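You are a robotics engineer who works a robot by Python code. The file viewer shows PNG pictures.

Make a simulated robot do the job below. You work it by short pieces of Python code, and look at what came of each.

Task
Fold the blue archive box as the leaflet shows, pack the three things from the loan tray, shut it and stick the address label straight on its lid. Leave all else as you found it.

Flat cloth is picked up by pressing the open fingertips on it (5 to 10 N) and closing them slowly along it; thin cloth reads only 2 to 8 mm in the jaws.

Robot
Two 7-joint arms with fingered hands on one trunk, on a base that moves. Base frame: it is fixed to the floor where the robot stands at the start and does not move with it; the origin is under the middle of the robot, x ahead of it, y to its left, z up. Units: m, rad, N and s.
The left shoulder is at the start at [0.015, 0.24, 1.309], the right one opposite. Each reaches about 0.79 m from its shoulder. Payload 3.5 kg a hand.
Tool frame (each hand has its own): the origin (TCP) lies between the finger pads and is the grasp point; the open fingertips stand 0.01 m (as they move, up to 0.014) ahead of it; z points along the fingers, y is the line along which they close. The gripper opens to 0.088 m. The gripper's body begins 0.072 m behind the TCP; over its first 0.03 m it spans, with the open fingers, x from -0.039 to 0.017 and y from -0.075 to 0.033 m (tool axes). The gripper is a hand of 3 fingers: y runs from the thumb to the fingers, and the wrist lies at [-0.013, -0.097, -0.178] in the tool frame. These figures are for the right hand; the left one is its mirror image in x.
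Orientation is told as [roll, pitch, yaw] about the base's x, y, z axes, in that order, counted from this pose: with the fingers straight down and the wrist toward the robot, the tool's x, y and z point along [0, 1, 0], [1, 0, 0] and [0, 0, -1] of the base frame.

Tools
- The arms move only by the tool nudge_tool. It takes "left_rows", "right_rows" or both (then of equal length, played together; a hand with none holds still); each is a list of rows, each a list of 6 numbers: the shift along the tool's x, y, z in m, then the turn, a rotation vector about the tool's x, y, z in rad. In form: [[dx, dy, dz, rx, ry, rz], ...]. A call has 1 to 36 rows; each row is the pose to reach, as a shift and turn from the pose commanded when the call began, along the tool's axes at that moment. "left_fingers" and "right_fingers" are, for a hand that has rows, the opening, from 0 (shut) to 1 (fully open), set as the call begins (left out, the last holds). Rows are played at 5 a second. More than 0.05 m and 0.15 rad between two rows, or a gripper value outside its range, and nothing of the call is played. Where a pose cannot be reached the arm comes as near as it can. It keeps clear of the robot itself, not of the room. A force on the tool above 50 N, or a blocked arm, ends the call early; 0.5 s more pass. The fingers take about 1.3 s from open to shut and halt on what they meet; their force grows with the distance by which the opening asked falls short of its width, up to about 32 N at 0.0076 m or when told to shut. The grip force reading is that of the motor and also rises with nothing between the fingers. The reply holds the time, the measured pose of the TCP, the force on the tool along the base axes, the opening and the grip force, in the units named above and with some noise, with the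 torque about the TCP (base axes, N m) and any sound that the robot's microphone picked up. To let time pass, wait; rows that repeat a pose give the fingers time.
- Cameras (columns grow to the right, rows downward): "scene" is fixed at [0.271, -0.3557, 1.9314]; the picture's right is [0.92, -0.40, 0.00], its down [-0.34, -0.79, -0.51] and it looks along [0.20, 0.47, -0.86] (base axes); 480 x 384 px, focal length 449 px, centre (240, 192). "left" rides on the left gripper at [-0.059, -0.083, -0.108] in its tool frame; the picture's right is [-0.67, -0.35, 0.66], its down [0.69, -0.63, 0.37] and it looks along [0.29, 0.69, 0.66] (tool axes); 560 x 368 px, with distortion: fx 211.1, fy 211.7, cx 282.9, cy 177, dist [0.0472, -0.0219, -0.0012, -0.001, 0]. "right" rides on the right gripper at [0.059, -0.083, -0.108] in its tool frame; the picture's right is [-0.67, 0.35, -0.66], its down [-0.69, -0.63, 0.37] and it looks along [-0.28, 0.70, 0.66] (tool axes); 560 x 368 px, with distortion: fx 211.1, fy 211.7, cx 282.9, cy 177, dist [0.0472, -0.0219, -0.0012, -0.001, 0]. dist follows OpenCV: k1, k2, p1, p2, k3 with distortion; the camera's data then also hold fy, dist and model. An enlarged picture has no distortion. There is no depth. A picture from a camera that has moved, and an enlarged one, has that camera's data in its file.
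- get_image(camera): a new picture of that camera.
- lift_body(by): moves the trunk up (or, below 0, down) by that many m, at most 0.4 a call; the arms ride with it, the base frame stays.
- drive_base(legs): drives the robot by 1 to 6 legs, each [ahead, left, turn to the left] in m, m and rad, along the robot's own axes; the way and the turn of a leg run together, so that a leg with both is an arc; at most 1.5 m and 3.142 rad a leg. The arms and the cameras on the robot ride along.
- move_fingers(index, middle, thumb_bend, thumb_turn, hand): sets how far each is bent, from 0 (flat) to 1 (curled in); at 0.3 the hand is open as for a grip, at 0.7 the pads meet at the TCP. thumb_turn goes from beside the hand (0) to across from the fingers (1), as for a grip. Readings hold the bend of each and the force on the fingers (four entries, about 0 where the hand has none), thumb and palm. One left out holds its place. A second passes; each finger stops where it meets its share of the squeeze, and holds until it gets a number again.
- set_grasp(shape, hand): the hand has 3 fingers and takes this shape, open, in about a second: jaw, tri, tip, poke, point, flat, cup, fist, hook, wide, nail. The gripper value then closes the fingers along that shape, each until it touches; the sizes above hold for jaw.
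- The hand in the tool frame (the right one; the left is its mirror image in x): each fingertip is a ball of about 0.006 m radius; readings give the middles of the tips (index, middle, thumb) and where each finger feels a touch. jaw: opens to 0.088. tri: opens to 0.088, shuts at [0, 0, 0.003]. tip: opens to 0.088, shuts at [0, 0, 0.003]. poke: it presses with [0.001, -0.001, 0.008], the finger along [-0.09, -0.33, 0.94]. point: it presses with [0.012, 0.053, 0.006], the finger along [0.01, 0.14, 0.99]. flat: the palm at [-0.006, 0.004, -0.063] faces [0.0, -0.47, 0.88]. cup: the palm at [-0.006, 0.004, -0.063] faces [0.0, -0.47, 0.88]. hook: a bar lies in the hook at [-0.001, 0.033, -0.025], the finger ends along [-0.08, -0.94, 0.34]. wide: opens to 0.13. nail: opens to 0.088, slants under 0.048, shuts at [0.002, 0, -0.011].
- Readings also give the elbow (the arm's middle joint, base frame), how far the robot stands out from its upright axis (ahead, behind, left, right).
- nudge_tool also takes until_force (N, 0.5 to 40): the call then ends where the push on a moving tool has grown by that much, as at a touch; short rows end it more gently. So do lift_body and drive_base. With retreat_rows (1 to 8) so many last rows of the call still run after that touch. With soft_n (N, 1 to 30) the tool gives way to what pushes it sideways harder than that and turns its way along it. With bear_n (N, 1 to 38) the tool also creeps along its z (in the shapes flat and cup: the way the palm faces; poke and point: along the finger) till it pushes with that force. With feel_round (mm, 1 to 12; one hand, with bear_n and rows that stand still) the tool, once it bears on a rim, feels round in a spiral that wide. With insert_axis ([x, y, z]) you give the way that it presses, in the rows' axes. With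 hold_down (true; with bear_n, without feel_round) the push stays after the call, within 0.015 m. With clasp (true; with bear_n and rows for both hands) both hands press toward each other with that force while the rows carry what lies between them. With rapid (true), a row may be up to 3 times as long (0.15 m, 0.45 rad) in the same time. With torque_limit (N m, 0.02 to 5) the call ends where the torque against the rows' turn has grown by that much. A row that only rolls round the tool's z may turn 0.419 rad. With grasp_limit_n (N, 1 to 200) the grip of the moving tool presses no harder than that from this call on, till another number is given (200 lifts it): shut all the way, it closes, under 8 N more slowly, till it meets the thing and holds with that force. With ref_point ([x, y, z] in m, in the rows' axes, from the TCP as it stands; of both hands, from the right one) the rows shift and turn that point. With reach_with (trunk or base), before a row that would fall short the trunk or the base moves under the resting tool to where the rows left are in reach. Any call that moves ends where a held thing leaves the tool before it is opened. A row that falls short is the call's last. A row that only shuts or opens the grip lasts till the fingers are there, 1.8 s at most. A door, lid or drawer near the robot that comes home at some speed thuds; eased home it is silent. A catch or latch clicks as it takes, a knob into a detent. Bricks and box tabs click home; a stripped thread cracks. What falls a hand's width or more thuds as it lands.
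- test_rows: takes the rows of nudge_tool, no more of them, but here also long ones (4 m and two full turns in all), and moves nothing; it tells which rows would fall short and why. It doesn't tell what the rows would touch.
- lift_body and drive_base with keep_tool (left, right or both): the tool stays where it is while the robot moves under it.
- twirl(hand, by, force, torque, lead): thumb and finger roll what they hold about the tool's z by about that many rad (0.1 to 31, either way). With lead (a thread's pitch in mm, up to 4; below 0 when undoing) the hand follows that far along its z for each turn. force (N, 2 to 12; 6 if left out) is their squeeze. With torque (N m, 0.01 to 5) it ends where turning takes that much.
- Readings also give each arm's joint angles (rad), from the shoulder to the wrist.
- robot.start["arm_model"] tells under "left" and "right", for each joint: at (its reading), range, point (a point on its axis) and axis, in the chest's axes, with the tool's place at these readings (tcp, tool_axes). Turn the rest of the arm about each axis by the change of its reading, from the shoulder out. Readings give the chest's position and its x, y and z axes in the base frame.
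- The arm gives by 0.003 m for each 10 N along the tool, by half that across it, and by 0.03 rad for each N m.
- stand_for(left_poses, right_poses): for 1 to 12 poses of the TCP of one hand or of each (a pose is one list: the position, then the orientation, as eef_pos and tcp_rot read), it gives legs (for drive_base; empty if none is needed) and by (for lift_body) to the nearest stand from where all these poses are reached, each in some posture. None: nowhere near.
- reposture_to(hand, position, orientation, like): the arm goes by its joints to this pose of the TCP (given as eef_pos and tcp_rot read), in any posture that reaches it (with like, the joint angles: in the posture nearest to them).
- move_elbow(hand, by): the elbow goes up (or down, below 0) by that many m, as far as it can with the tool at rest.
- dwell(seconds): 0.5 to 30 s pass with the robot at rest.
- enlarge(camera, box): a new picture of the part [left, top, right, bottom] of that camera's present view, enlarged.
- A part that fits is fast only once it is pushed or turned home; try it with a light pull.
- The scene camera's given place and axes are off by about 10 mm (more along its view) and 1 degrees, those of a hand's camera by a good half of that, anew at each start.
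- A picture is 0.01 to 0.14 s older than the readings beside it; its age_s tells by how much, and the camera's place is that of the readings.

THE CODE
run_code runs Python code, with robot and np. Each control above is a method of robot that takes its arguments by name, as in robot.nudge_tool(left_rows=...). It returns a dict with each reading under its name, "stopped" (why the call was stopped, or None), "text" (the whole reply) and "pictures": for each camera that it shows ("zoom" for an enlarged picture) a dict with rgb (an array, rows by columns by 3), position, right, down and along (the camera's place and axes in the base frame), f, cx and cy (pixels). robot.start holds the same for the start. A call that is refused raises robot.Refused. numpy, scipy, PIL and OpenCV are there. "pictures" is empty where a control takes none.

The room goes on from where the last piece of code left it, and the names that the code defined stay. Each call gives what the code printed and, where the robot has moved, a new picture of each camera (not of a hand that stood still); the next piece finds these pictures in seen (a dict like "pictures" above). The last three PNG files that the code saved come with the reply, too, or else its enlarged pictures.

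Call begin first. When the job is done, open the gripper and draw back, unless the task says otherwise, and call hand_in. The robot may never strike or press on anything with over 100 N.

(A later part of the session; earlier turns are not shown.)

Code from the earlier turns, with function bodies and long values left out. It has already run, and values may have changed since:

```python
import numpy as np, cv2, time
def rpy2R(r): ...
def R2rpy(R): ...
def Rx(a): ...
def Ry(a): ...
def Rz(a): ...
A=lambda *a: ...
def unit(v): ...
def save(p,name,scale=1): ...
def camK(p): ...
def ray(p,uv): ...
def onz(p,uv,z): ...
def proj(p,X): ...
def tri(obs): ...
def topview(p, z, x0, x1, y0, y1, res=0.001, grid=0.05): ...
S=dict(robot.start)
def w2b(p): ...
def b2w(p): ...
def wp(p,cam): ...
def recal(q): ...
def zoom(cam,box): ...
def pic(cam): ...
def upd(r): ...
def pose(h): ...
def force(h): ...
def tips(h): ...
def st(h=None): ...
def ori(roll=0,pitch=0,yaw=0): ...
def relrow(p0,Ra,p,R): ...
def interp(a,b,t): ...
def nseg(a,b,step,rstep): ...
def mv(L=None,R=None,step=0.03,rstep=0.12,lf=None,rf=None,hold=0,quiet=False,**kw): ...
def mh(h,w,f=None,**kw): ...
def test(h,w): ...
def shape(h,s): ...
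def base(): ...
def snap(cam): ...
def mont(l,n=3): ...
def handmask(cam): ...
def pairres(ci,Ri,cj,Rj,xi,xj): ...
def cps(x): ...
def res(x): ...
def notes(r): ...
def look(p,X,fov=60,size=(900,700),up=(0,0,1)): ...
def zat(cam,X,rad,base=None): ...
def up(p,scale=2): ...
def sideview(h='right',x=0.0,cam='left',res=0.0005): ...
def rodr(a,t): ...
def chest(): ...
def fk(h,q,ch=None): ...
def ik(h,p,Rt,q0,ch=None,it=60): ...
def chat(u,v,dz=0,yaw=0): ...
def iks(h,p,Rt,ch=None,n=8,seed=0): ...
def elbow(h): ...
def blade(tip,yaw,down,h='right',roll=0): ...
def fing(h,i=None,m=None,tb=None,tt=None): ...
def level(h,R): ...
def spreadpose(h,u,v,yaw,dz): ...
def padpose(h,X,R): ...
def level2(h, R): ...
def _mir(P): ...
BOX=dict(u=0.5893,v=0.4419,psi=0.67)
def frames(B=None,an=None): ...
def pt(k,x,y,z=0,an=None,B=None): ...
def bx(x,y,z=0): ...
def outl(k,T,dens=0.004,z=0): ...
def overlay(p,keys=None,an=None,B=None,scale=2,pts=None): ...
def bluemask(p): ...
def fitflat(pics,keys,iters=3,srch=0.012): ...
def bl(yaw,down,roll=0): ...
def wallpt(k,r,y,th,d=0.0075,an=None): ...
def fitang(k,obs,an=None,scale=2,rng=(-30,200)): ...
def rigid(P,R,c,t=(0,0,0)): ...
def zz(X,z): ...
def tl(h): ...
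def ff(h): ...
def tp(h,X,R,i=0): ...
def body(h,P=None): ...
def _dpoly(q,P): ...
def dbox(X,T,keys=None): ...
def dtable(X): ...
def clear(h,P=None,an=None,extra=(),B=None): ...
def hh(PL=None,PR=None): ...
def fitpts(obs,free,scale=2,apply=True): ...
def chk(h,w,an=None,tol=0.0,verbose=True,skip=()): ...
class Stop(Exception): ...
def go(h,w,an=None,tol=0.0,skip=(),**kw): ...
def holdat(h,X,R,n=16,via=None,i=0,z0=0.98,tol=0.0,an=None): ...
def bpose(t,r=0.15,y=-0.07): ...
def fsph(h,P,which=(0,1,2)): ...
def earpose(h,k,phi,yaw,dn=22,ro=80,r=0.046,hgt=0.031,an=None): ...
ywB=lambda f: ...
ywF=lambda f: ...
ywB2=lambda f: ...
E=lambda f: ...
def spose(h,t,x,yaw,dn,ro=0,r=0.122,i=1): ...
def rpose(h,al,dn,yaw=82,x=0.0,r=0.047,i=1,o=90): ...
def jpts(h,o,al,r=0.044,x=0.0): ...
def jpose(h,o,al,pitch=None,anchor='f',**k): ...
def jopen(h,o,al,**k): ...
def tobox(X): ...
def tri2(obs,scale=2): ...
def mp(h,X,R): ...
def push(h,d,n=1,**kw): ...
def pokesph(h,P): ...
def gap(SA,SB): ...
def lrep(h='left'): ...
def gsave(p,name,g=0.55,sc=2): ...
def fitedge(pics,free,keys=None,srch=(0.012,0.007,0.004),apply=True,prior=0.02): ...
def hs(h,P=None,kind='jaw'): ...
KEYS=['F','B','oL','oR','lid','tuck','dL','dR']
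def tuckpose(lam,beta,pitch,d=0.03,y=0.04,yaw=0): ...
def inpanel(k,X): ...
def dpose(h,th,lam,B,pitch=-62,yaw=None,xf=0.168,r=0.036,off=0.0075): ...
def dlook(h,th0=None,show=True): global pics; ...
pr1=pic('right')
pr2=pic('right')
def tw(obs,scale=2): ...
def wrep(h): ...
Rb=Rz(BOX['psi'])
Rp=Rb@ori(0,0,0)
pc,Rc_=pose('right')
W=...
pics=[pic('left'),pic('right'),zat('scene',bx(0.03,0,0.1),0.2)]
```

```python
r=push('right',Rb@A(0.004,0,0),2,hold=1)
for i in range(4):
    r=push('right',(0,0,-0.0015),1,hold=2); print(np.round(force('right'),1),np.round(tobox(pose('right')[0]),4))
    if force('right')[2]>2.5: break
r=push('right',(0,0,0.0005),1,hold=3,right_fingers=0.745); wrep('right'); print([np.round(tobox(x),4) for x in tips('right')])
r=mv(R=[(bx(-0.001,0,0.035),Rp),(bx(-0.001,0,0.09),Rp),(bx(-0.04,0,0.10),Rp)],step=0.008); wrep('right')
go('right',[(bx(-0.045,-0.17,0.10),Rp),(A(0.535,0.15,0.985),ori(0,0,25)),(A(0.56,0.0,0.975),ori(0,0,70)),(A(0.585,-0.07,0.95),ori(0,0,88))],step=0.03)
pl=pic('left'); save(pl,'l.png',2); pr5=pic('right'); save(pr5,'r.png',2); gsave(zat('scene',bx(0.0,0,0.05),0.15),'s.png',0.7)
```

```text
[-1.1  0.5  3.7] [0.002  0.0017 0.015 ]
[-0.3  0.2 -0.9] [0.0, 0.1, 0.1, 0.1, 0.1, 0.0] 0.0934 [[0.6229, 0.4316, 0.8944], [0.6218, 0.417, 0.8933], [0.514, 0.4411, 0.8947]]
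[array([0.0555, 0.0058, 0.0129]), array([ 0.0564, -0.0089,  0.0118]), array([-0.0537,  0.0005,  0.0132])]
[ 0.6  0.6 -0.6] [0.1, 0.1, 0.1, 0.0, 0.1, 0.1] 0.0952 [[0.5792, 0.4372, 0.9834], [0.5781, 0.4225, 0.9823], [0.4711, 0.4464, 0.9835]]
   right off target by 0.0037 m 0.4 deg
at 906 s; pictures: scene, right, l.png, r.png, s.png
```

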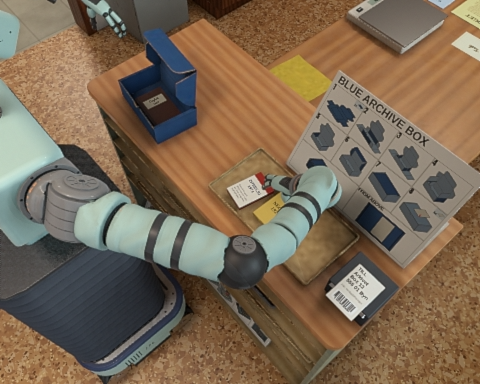

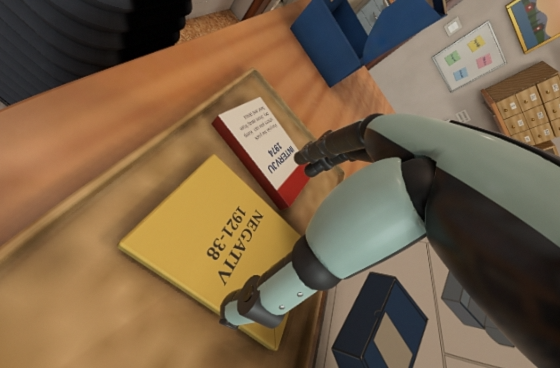

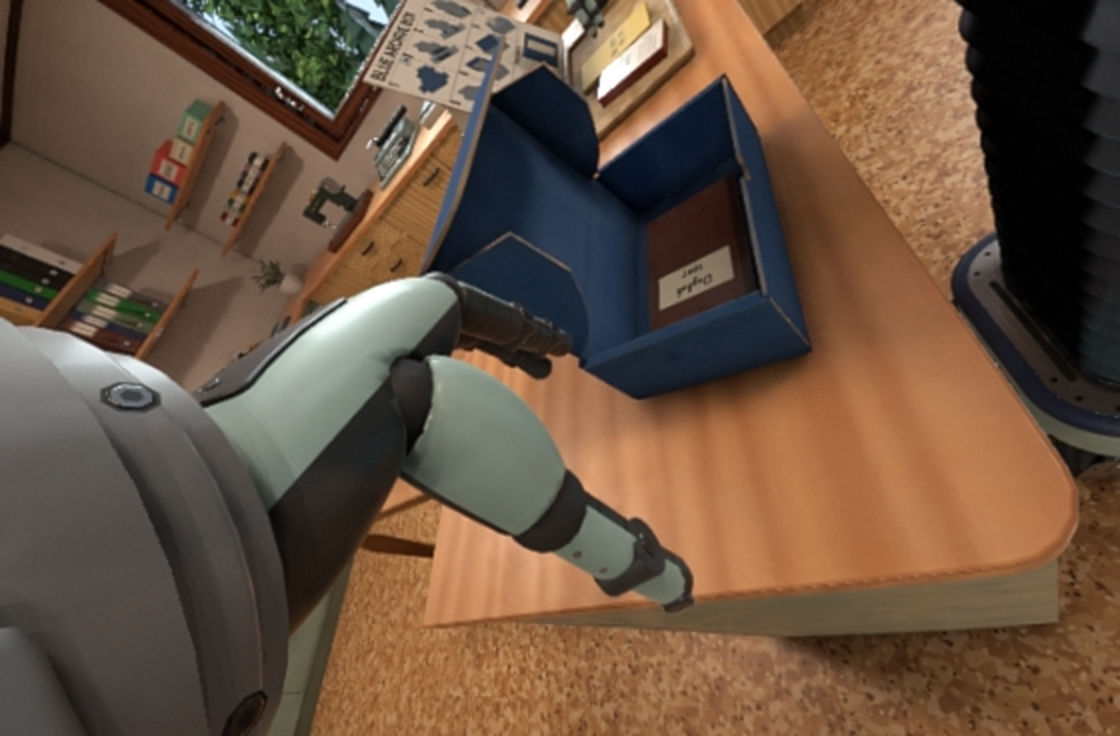

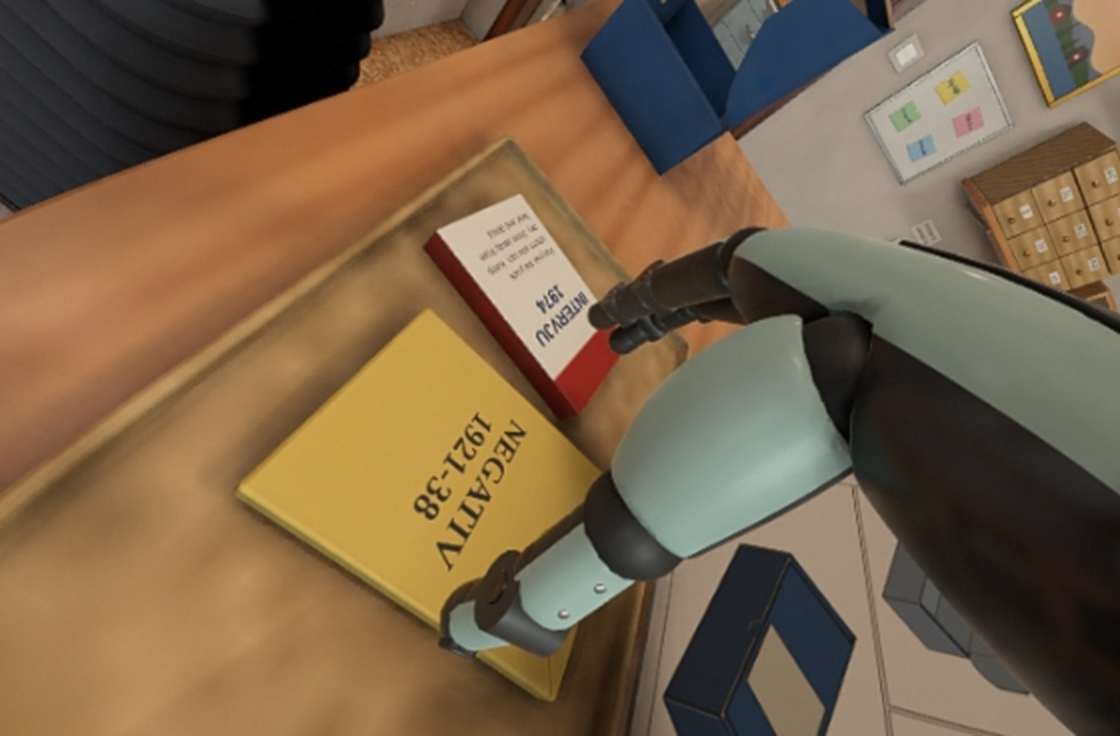

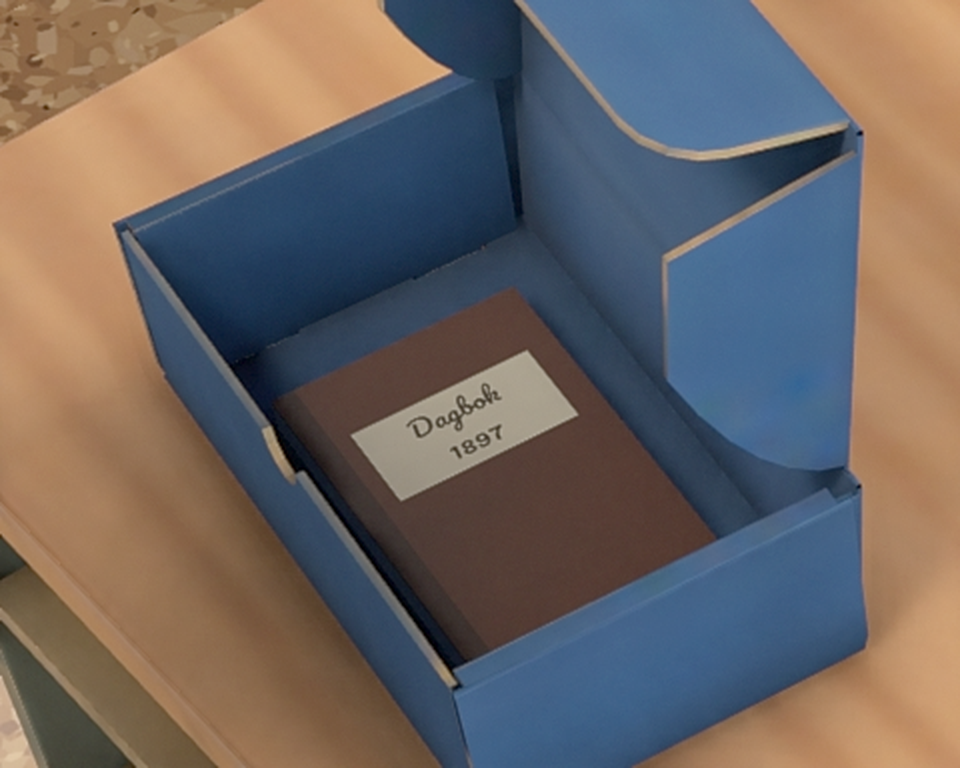

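```python
o5=lambda uv,z: np.round(onz(pr5,(np.array(uv)+.5)/2-.5,z),4)
E=[o5(uv,0.893) for uv in ((427,309),(240,487),(552,697))]; print(E)
print([o5(uv,0.8985) for uv in ((521,195),(437,230),(579,410))])
print(tw([(pr2,(569,641)),(pr5,(552,697))]),tw([(pr2,(354,484)),(pr5,(240,487))]),tw([(pr1,(476,724)),(pr5,(579,410))]))
save(topview(pr5,0.893,0.48,0.72,-0.16,0.1,res=0.0004,grid=0.02),'top.png')
cen=(E[0]+E[2])/2; ye=np.degrees(np.arctan2(*(E[2]-E[1])[[1,0]])); print(cen,ye,np.linalg.norm(E[0]-E[1]),np.linalg.norm(E[2]-E[1]))
Rk=ori(0,0,90+ye)
mv(R=(None,None),rf=0.80,hold=3,quiet=True)
t=tl('right'); Xf=A(cen[0],cen[1],0.912)+Rz(ye)@A(0,0.0435+0.0085,0)
P=(Xf-Rk@A(0,t[0,1],t[0,2]),Rk)
go('right',P,step=0.008,hold=2); wrep('right')
save(pic('right'),'r.png',2); gsave(zoom('right',[250,110,370,210]),'r2.png',0.7)
```

```text
[array([ 0.5366, -0.0312,  0.893 ]), array([ 0.533 , -0.1187,  0.893 ]), array([ 0.6602, -0.1239,  0.893 ])]
[array([0.5321, 0.0685, 0.8985]), array([0.5169, 0.0012, 0.8985]), array([ 0.6216, -0.0198,  0.8985])]
(array([ 0.659 , -0.1243,  0.8962]), array([1.1, 1.1])) (array([ 0.5331, -0.1198,  0.8981]), array([0.3, 0.3])) (array([ 0.6199, -0.0225,  0.9018]), array([0.3, 0.3]))
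[ 0.5984 -0.0775  0.893 ] -2.340976782972786 0.08757402582958031 0.12730624493715928
[0.3 0.3 0. ] [0.1, 0.0, 0.0, 0.0, 0.0, 0.0] 0.1035 [[0.5944, -0.0266, 0.9095], [0.6078, -0.0254, 0.9084], [0.5945, -0.1417, 0.9102]]
at 909 s; pictures: scene, right, top.png, r.png, r2.png
```

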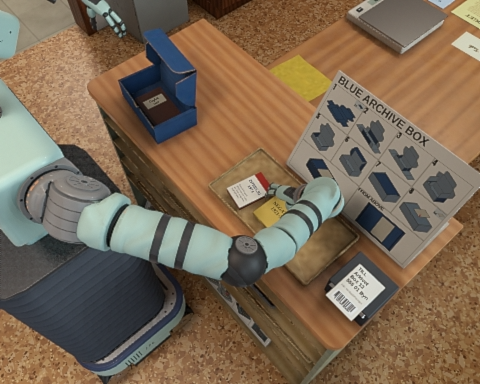

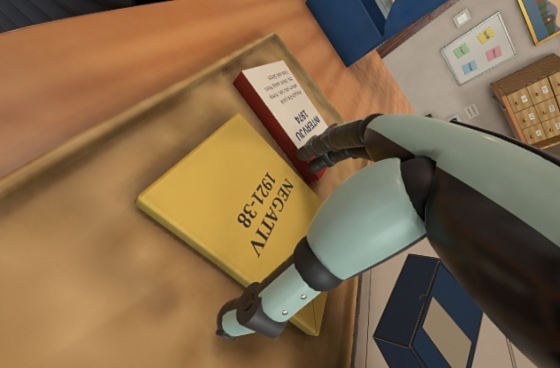

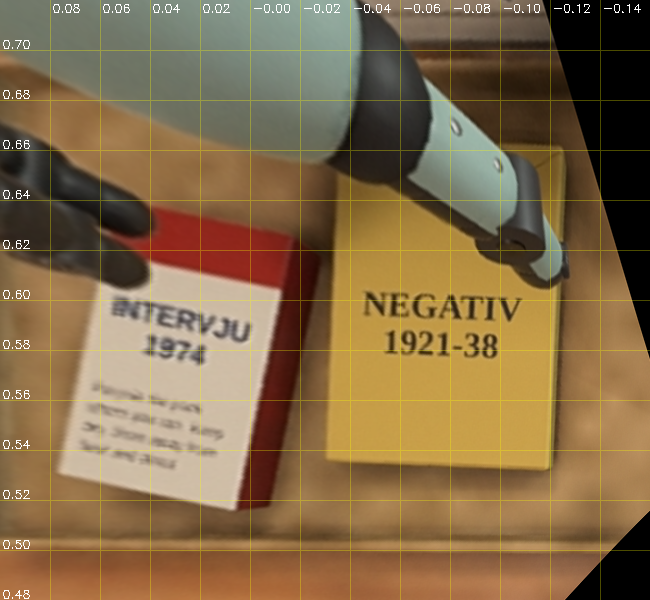

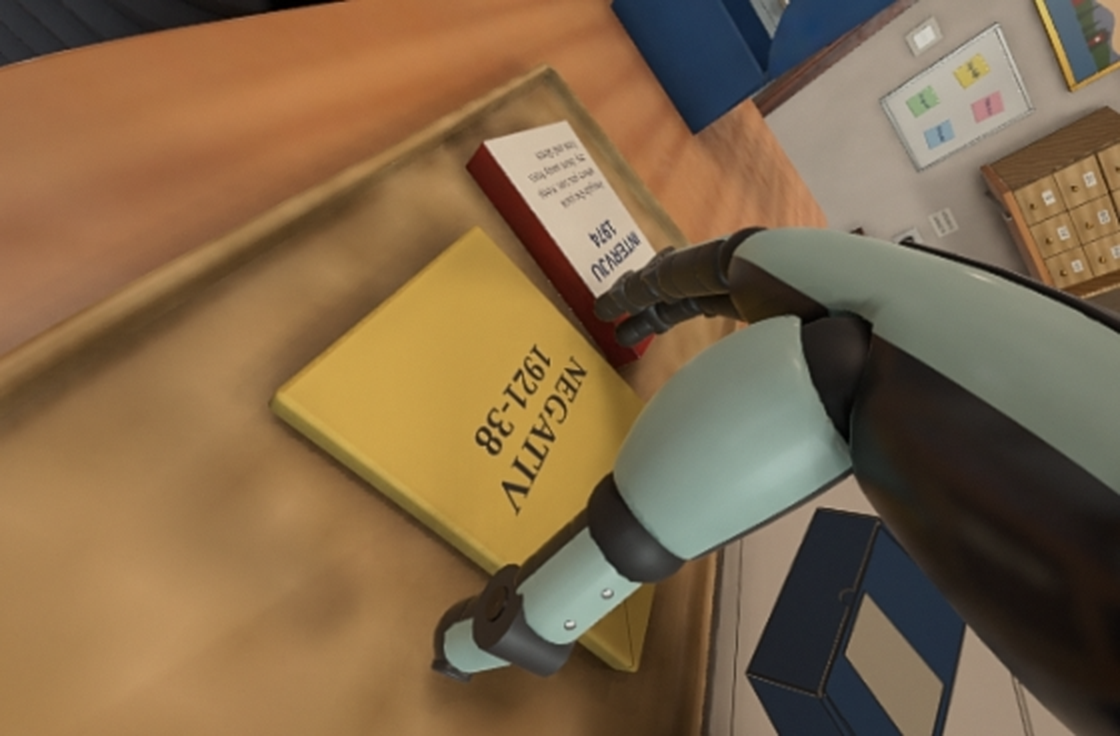

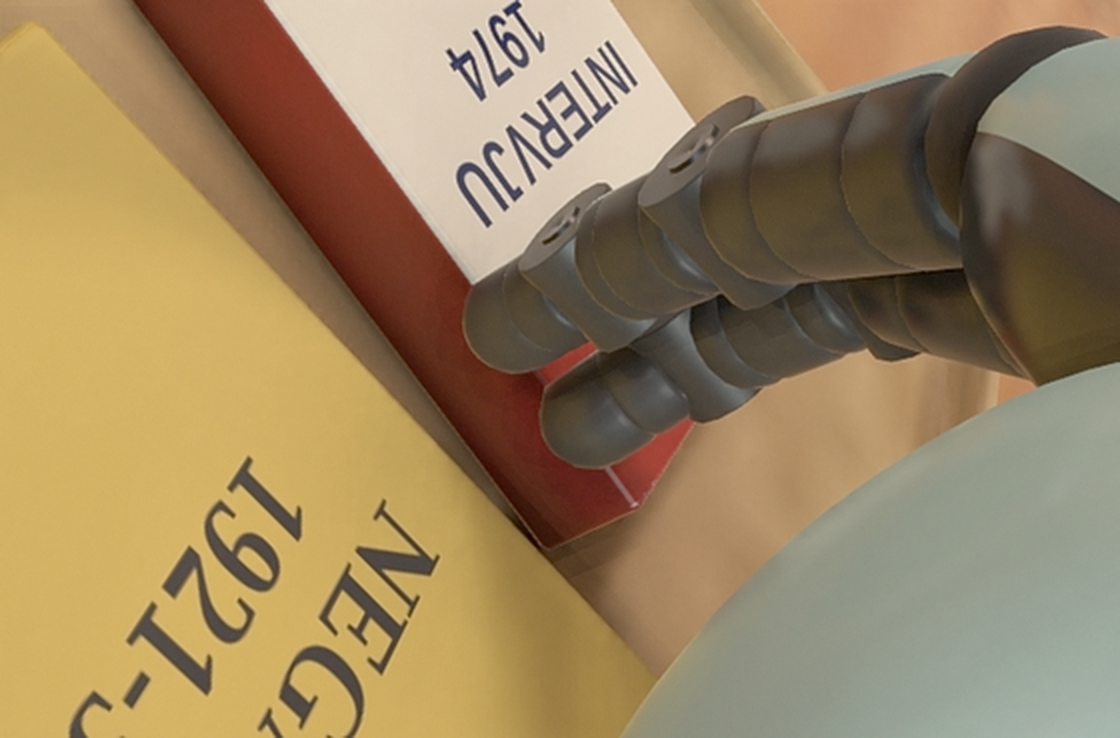

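```python
r=push('right',(-0.002,-0.001,-0.004),2,hold=1)
for i in range(9):
    r=push('right',(0,0,-0.002),1,hold=1); F=force('right')
    if F[2]>2.0 or max(ff('right'))>1.5 or tips('right')[:,2].min()<0.8895: break
wrep('right')
gsave(zoom('right',[250,110,370,210]),'r2.png',0.7)
```

```text
[0.8 0.2 2.5] [0.4, 2.2, 0.1, 0.1, 0.0, 0.0] 0.1048 [[0.5921, -0.025, 0.891], [0.6066, -0.0254, 0.8895], [0.5924, -0.1418, 0.8902]]
at 915 s; pictures: scene, right, r2.png
```

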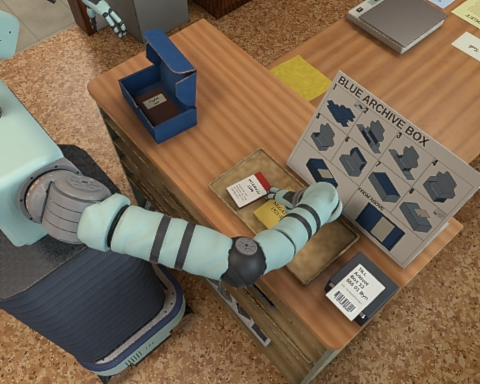

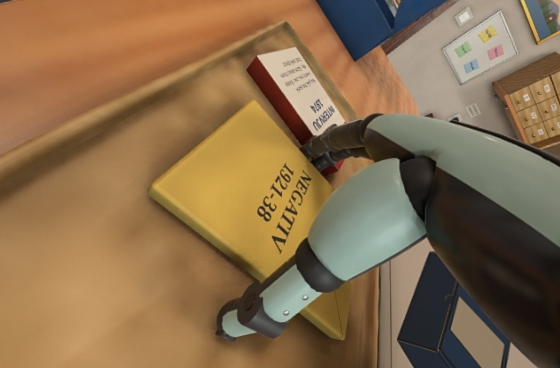

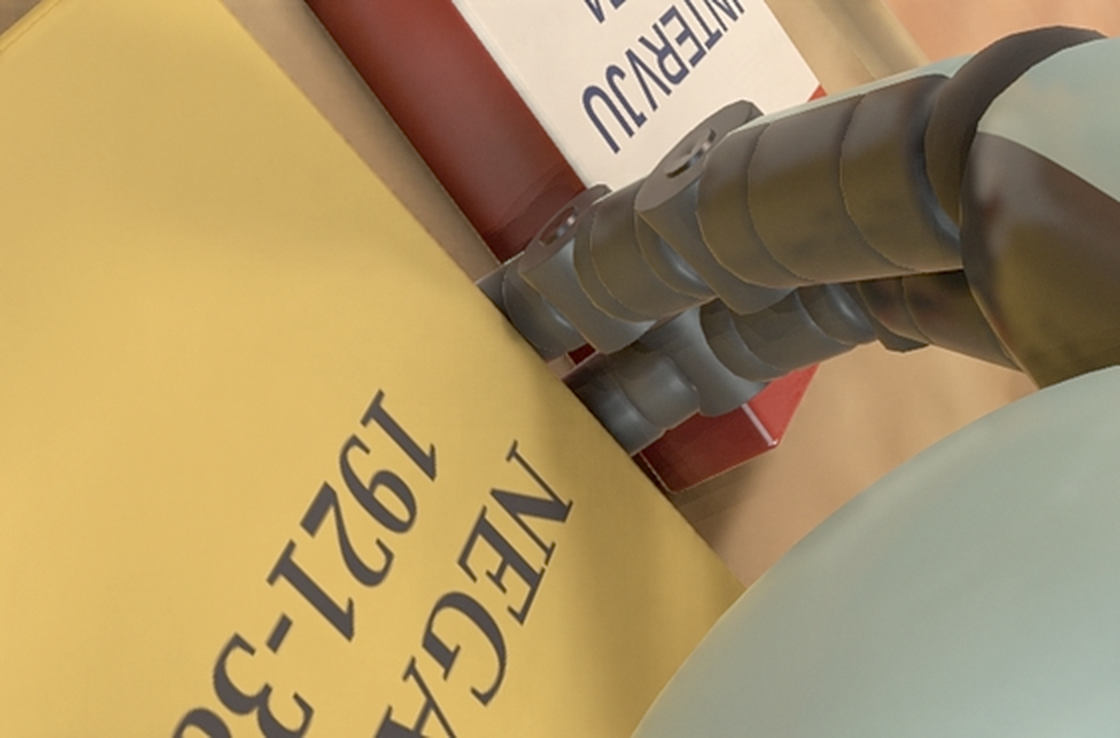

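```python
r=push('right',(0,0,0.0035),1,hold=2,right_fingers=0.735,grasp_limit_n=14); wrep('right')
r=push('right',(0,0,0.0012),1,hold=4,right_fingers=0.58,grasp_limit_n=14); wrep('right')
r=push('right',(0,0,0.02),5,hold=3); wrep('right'); print(S.get('right_mean force'),S['right_moment'])
save(pic('right'),'r.png',2)
```

```text
[-0.6 -0.9  2. ] [6.3, 3.5, 0.1, 0.0, 8.2, 0.0] 0.0972 [[0.5923, -0.0328, 0.8938], [0.6074, -0.0319, 0.8929], [0.5924, -0.1304, 0.893]]
[0.6 0.8 0.3] [7.7, 2.5, 0.1, 0.0, 10.1, 0.0] 0.0841 [[0.5906, -0.0329, 0.8911], [0.6052, -0.0331, 0.8907], [0.592, -0.1312, 0.8916]]
[-0.2 -0.3 -0.5] [8.4, 2.8, 0.0, 0.0, 11.4, 0.1] 0.0846 [[0.5911, -0.0308, 0.9101], [0.6059, -0.0316, 0.9082], [0.5937, -0.1303, 0.909]]
[-0.02, 0.25, -0.64] [0.02, 0.03, 0.02]
at 919 s; pictures: scene, right, r.png
```

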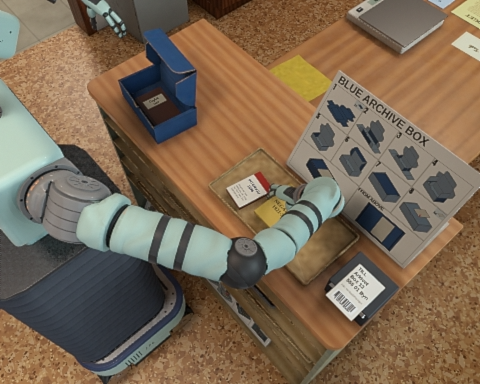

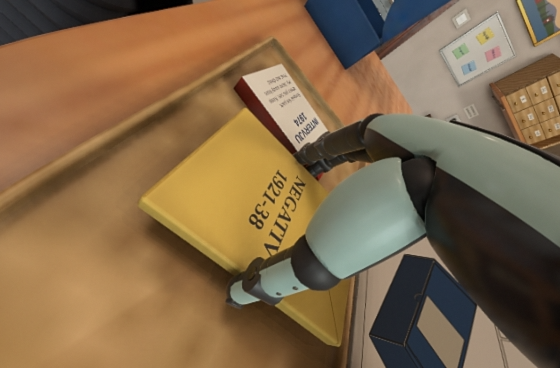

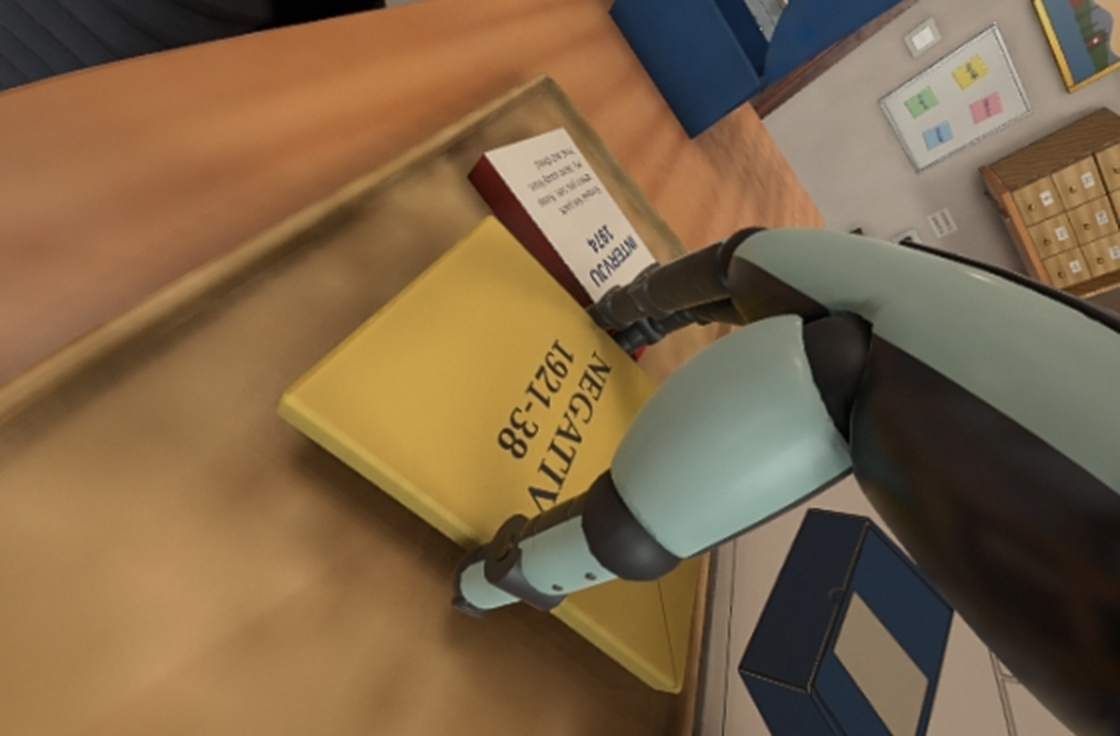

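```python
pc,Rc_=pose('right')
go('right',[(A(0.575,-0.06,0.935),Rc_),(A(0.555,0.06,0.935),ori(0,0,55))],step=0.015,rstep=0.07,hold=1); wrep('right')
save(pic('right'),'r0.png',2)
if ff('right')[4]>6:
    go('right',[(A(0.535,0.17,0.965),ori(0,0,15)),(bx(-0.045,-0.20,0.10),Rp),(bx(-0.045,0,0.10),Rp),(bx(0,0,0.098),Rp),(bx(0,0,0.05),Rp)],step=0.015,rstep=0.07,hold=1); wrep('right')
    save(pic('right'),'r.png',2); save(pic('left'),'l.png',2)
```

```text
[ 0.3 -0.3 -1. ] [9.2, 2.8, 0.0, 0.0, 12.0, 0.0] 0.0855 [[0.5783, 0.1055, 0.9344], [0.5902, 0.098, 0.935], [0.528, 0.0213, 0.9334]]
   right off target by 0.0036 m 0.4 deg
[-0.3  0.3 -1.8] [8.9, 2.9, 0.0, 0.0, 11.6, 0.0] 0.0858 [[0.6219, 0.4297, 0.9316], [0.62, 0.4174, 0.9322], [0.5234, 0.438, 0.9315]]
at 931 s; pictures: scene, right, r0.png, r.png, l.png
```

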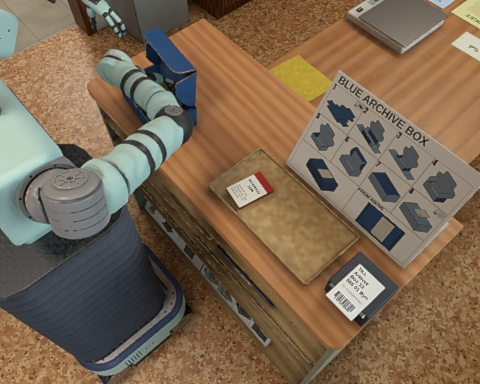

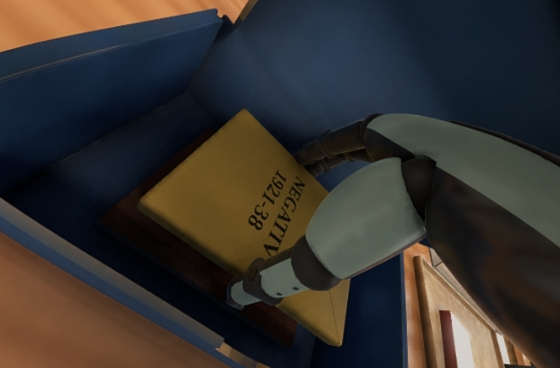

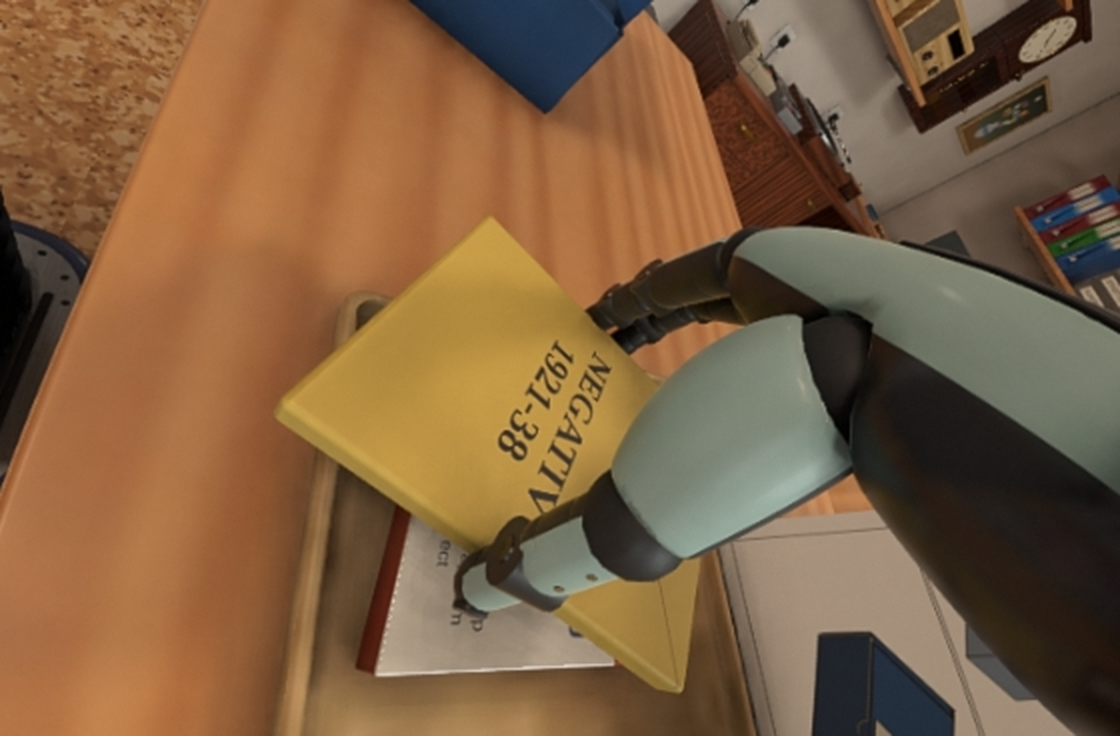

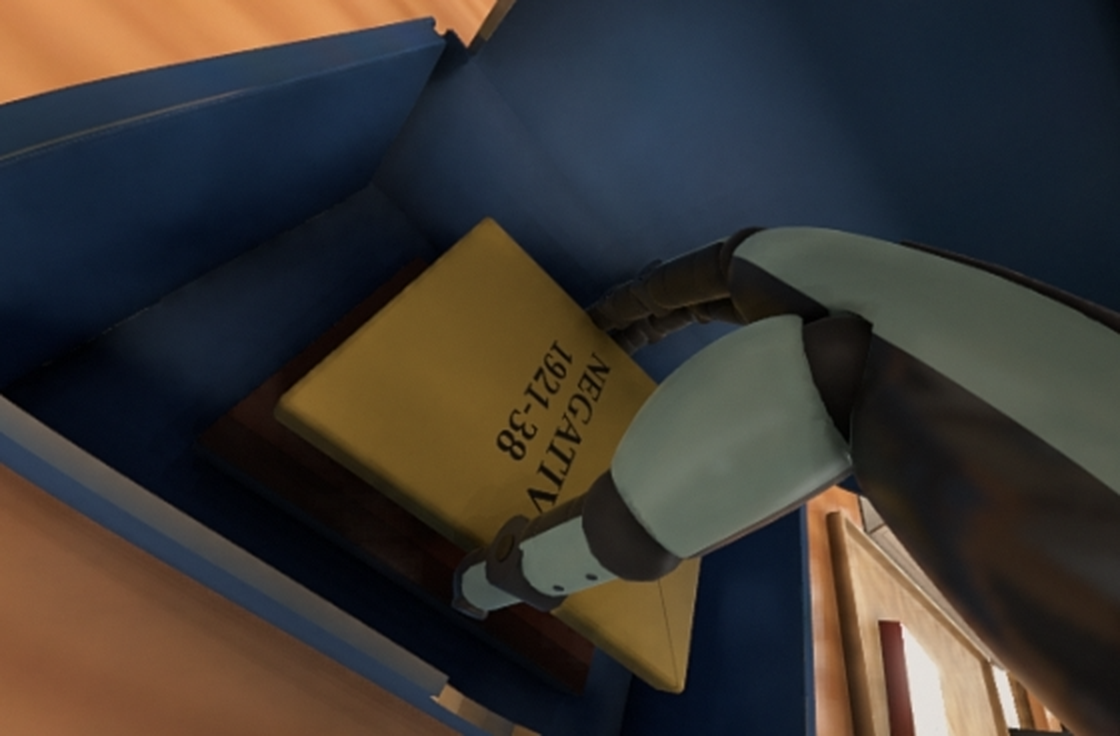

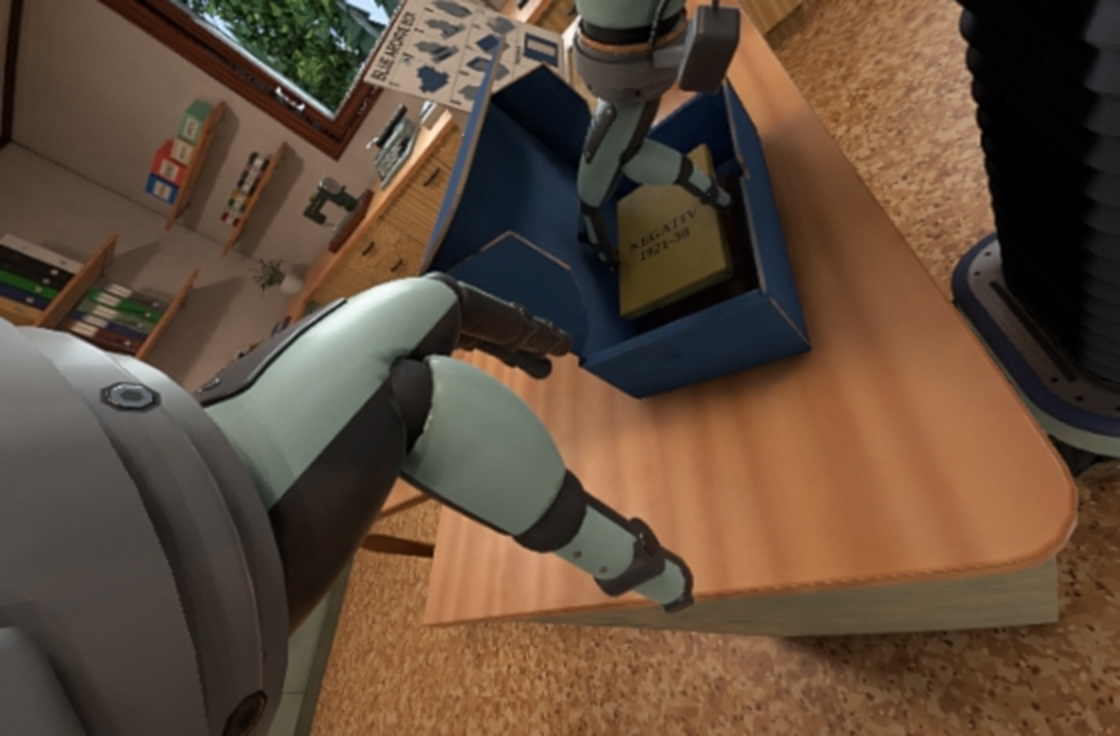

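```python
mv(R=(bx(0.001,0,0.032),Rp),step=0.004,hold=1)
for i in range(8):
    r=push('right',(0,0,-0.002),1,hold=1); F=force('right')
    if F[2]>1.8: break
print(np.round(F,1),[np.round(tobox(x),4) for x in tips('right')])
r=push('right',(0,0,0.0005),1,hold=3,right_fingers=0.735); wrep('right')
r=mv(R=[(bx(0.0,0,0.045),Rp),(bx(-0.001,0,0.09),Rp),(bx(-0.04,0,0.10),Rp)],step=0.008); wrep('right')
go('right',[(bx(-0.045,-0.17,0.10),Rp),(A(0.535,0.15,0.985),ori(0,0,25)),(A(0.56,0.05,0.975),ori(0,0,60)),(A(0.575,0.02,0.95),ori(0,0,78))],step=0.03)
shape('right','jaw')
pl=pic('left'); save(pl,'l.png',2); pr6=pic('right'); save(pr6,'r.png',2); gsave(zat('scene',bx(0.0,0,0.05),0.15),'s.png',0.7)
```

```text
[ 0.2 -0.3  6.7] [array([0.0512, 0.0049, 0.0221]), array([ 0.0514, -0.0096,  0.0216]), array([-0.0479,  0.0011,  0.0218])]
[ 0.2  0.  -0.4] [0.4, 0.0, 0.0, 0.0, 0.0, 0.0] 0.0955 [[0.6207, 0.4326, 0.9017], [0.6186, 0.4165, 0.9006], [0.5129, 0.4422, 0.9034]]
[-0.  -0.4 -0.3] [0.0, 0.0, 0.0, 0.0, 0.0, 0.1] 0.0918 [[0.5791, 0.4365, 0.9797], [0.5803, 0.4215, 0.98], [0.4755, 0.4459, 0.9823]]
at 947 s; pictures: scene, right, l.png, r.png, s.png
```

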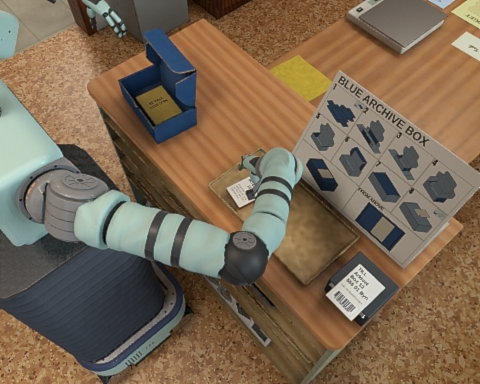

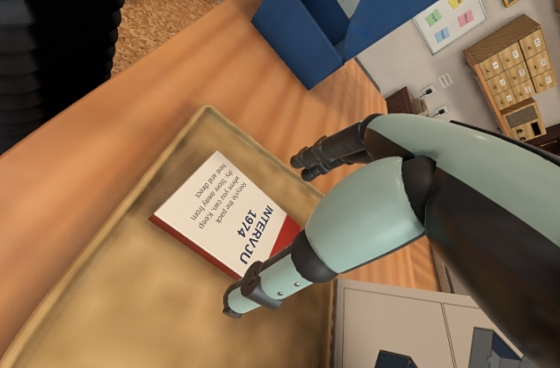

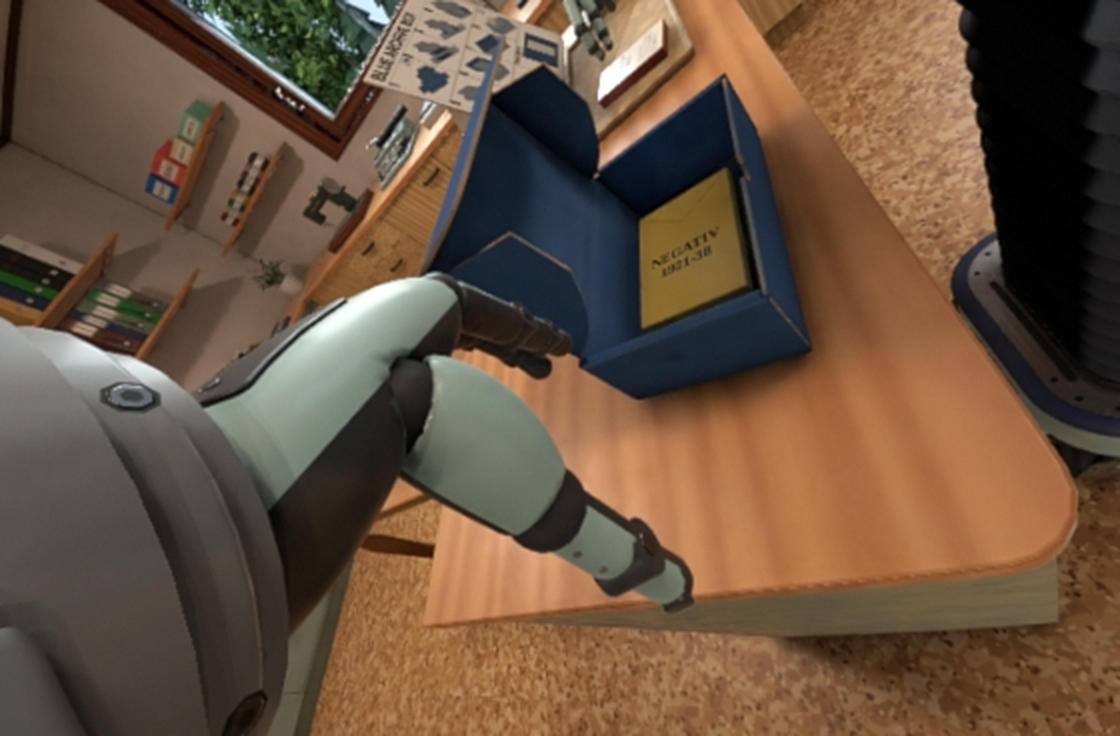

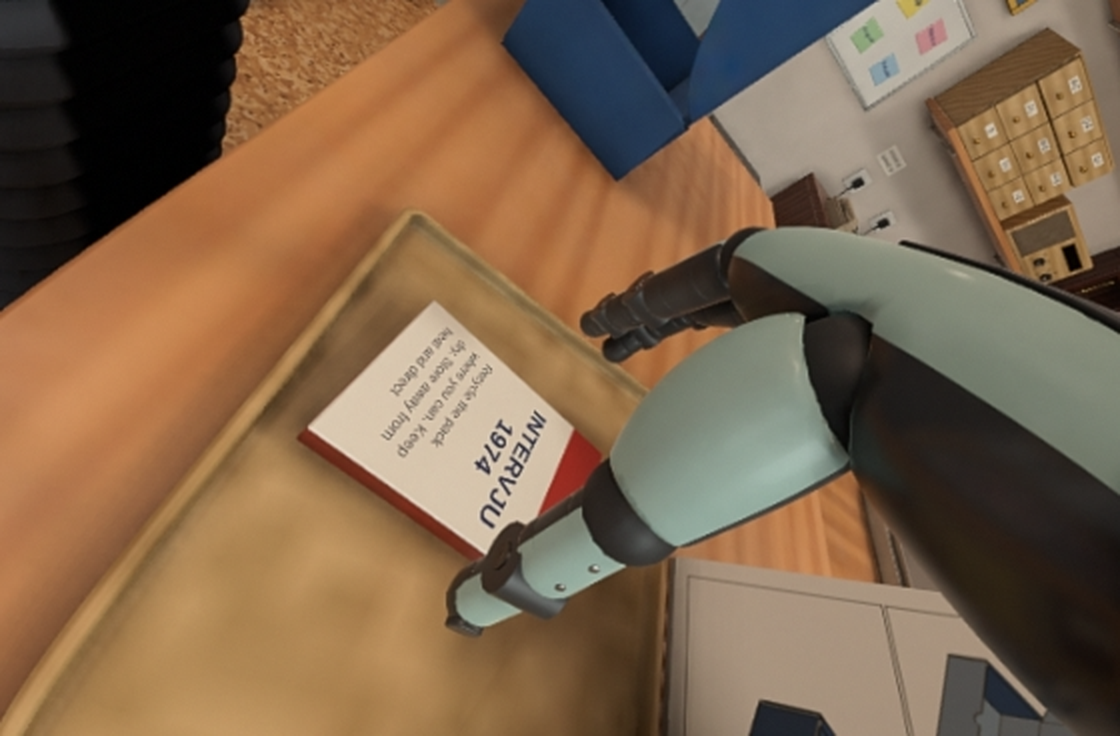

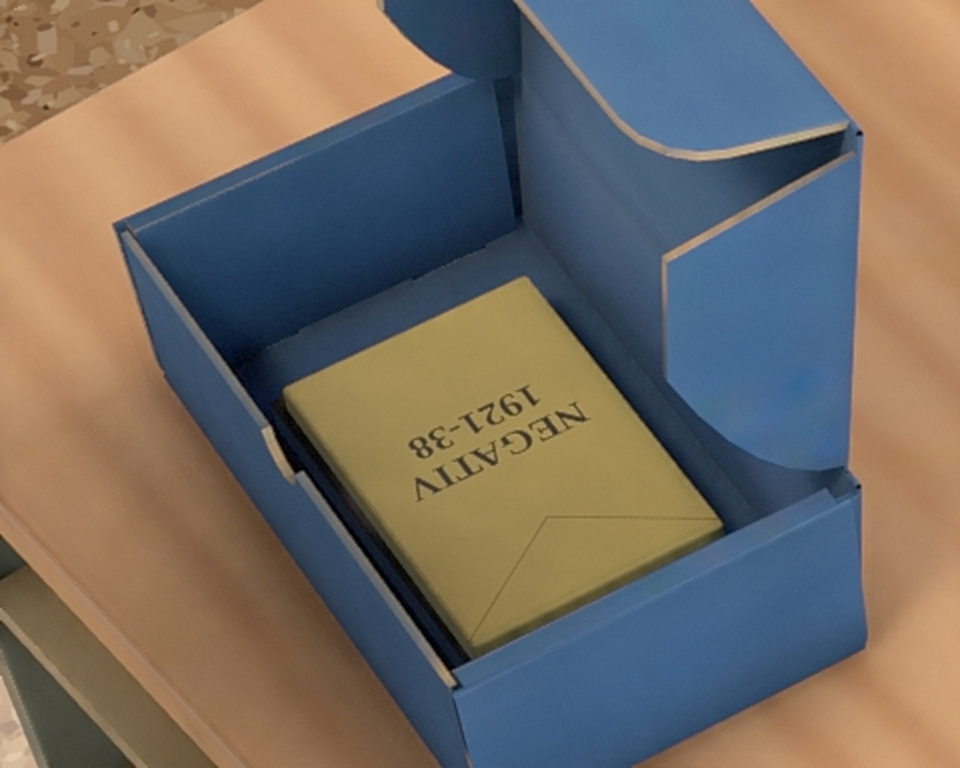

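```python
o6=lambda uv,z: np.round(onz(pr6,(np.array(uv)+.5)/2-.5,z),4)
C=[o6(uv,0.900) for uv in ((434,301),(306,427))]; print(C)
e=unit(C[0]-C[1]); yc=np.degrees(np.arctan2(e[1],e[0])); lng=A(e[1],-e[0],0)
cen=(C[0]+C[1])/2+lng*0.053; print(cen,yc)
Rk=ori(0,0,yc)
go('right',[(zz(cen,0.925),Rk)],f=1.0,step=0.01,hold=1)
mv(R=(zz(cen,0.902),Rk),step=0.004,hold=1,until_force=4); wrep('right')
mv(R=(zz(cen,0.8955),Rk),step=0.002,hold=1); wrep('right')
r=push('right',(0,0,0),1,hold=4,right_fingers=0.5,grasp_limit_n=12); wrep('right')
r=push('right',(0,0,0.025),5,hold=3); wrep('right'); print(S.get('right_mean force'),S['right_moment'])
save(pic('right'),'r.png',2)
```

```text
[array([0.5299, 0.0686, 0.9   ]), array([0.5163, 0.0013, 0.9   ])]
[0.575  0.0245 0.9   ] 78.57550885070476
   right off target by 0.0034 m 0.4 deg
[0.2 1.3 0.3] [0.0, 0.0, 0.0, 0.0, 0.0, 0.0] 0.0825 [[0.58, 0.0768, 0.9012], [0.5947, 0.0745, 0.8989], [0.5647, -0.0215, 0.9019]]
[ 0.  -0.6  0.2] [0.1, 0.0, 0.1, 0.0, 0.0, 0.1] 0.0825 [[0.5798, 0.0726, 0.8928], [0.5944, 0.0702, 0.8904], [0.5644, -0.0257, 0.8944]]
[ 0.  -0.3  0.6] [5.9, 4.8, 0.1, 0.0, 9.8, 0.0] 0.0689 [[0.5774, 0.0628, 0.8913], [0.5926, 0.0616, 0.8919], [0.5678, -0.0137, 0.8913]]
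[ 0.4  0.4 -1.3] [5.9, 3.4, 0.1, 0.1, 9.3, 0.0] 0.0688 [[0.578, 0.0637, 0.9173], [0.593, 0.0605, 0.9169], [0.5673, -0.0138, 0.9183]]
[-0.18, -0.11, -0.69] [0.0, -0.02, 0.0]
at 955 s; pictures: scene, right, r.png
```

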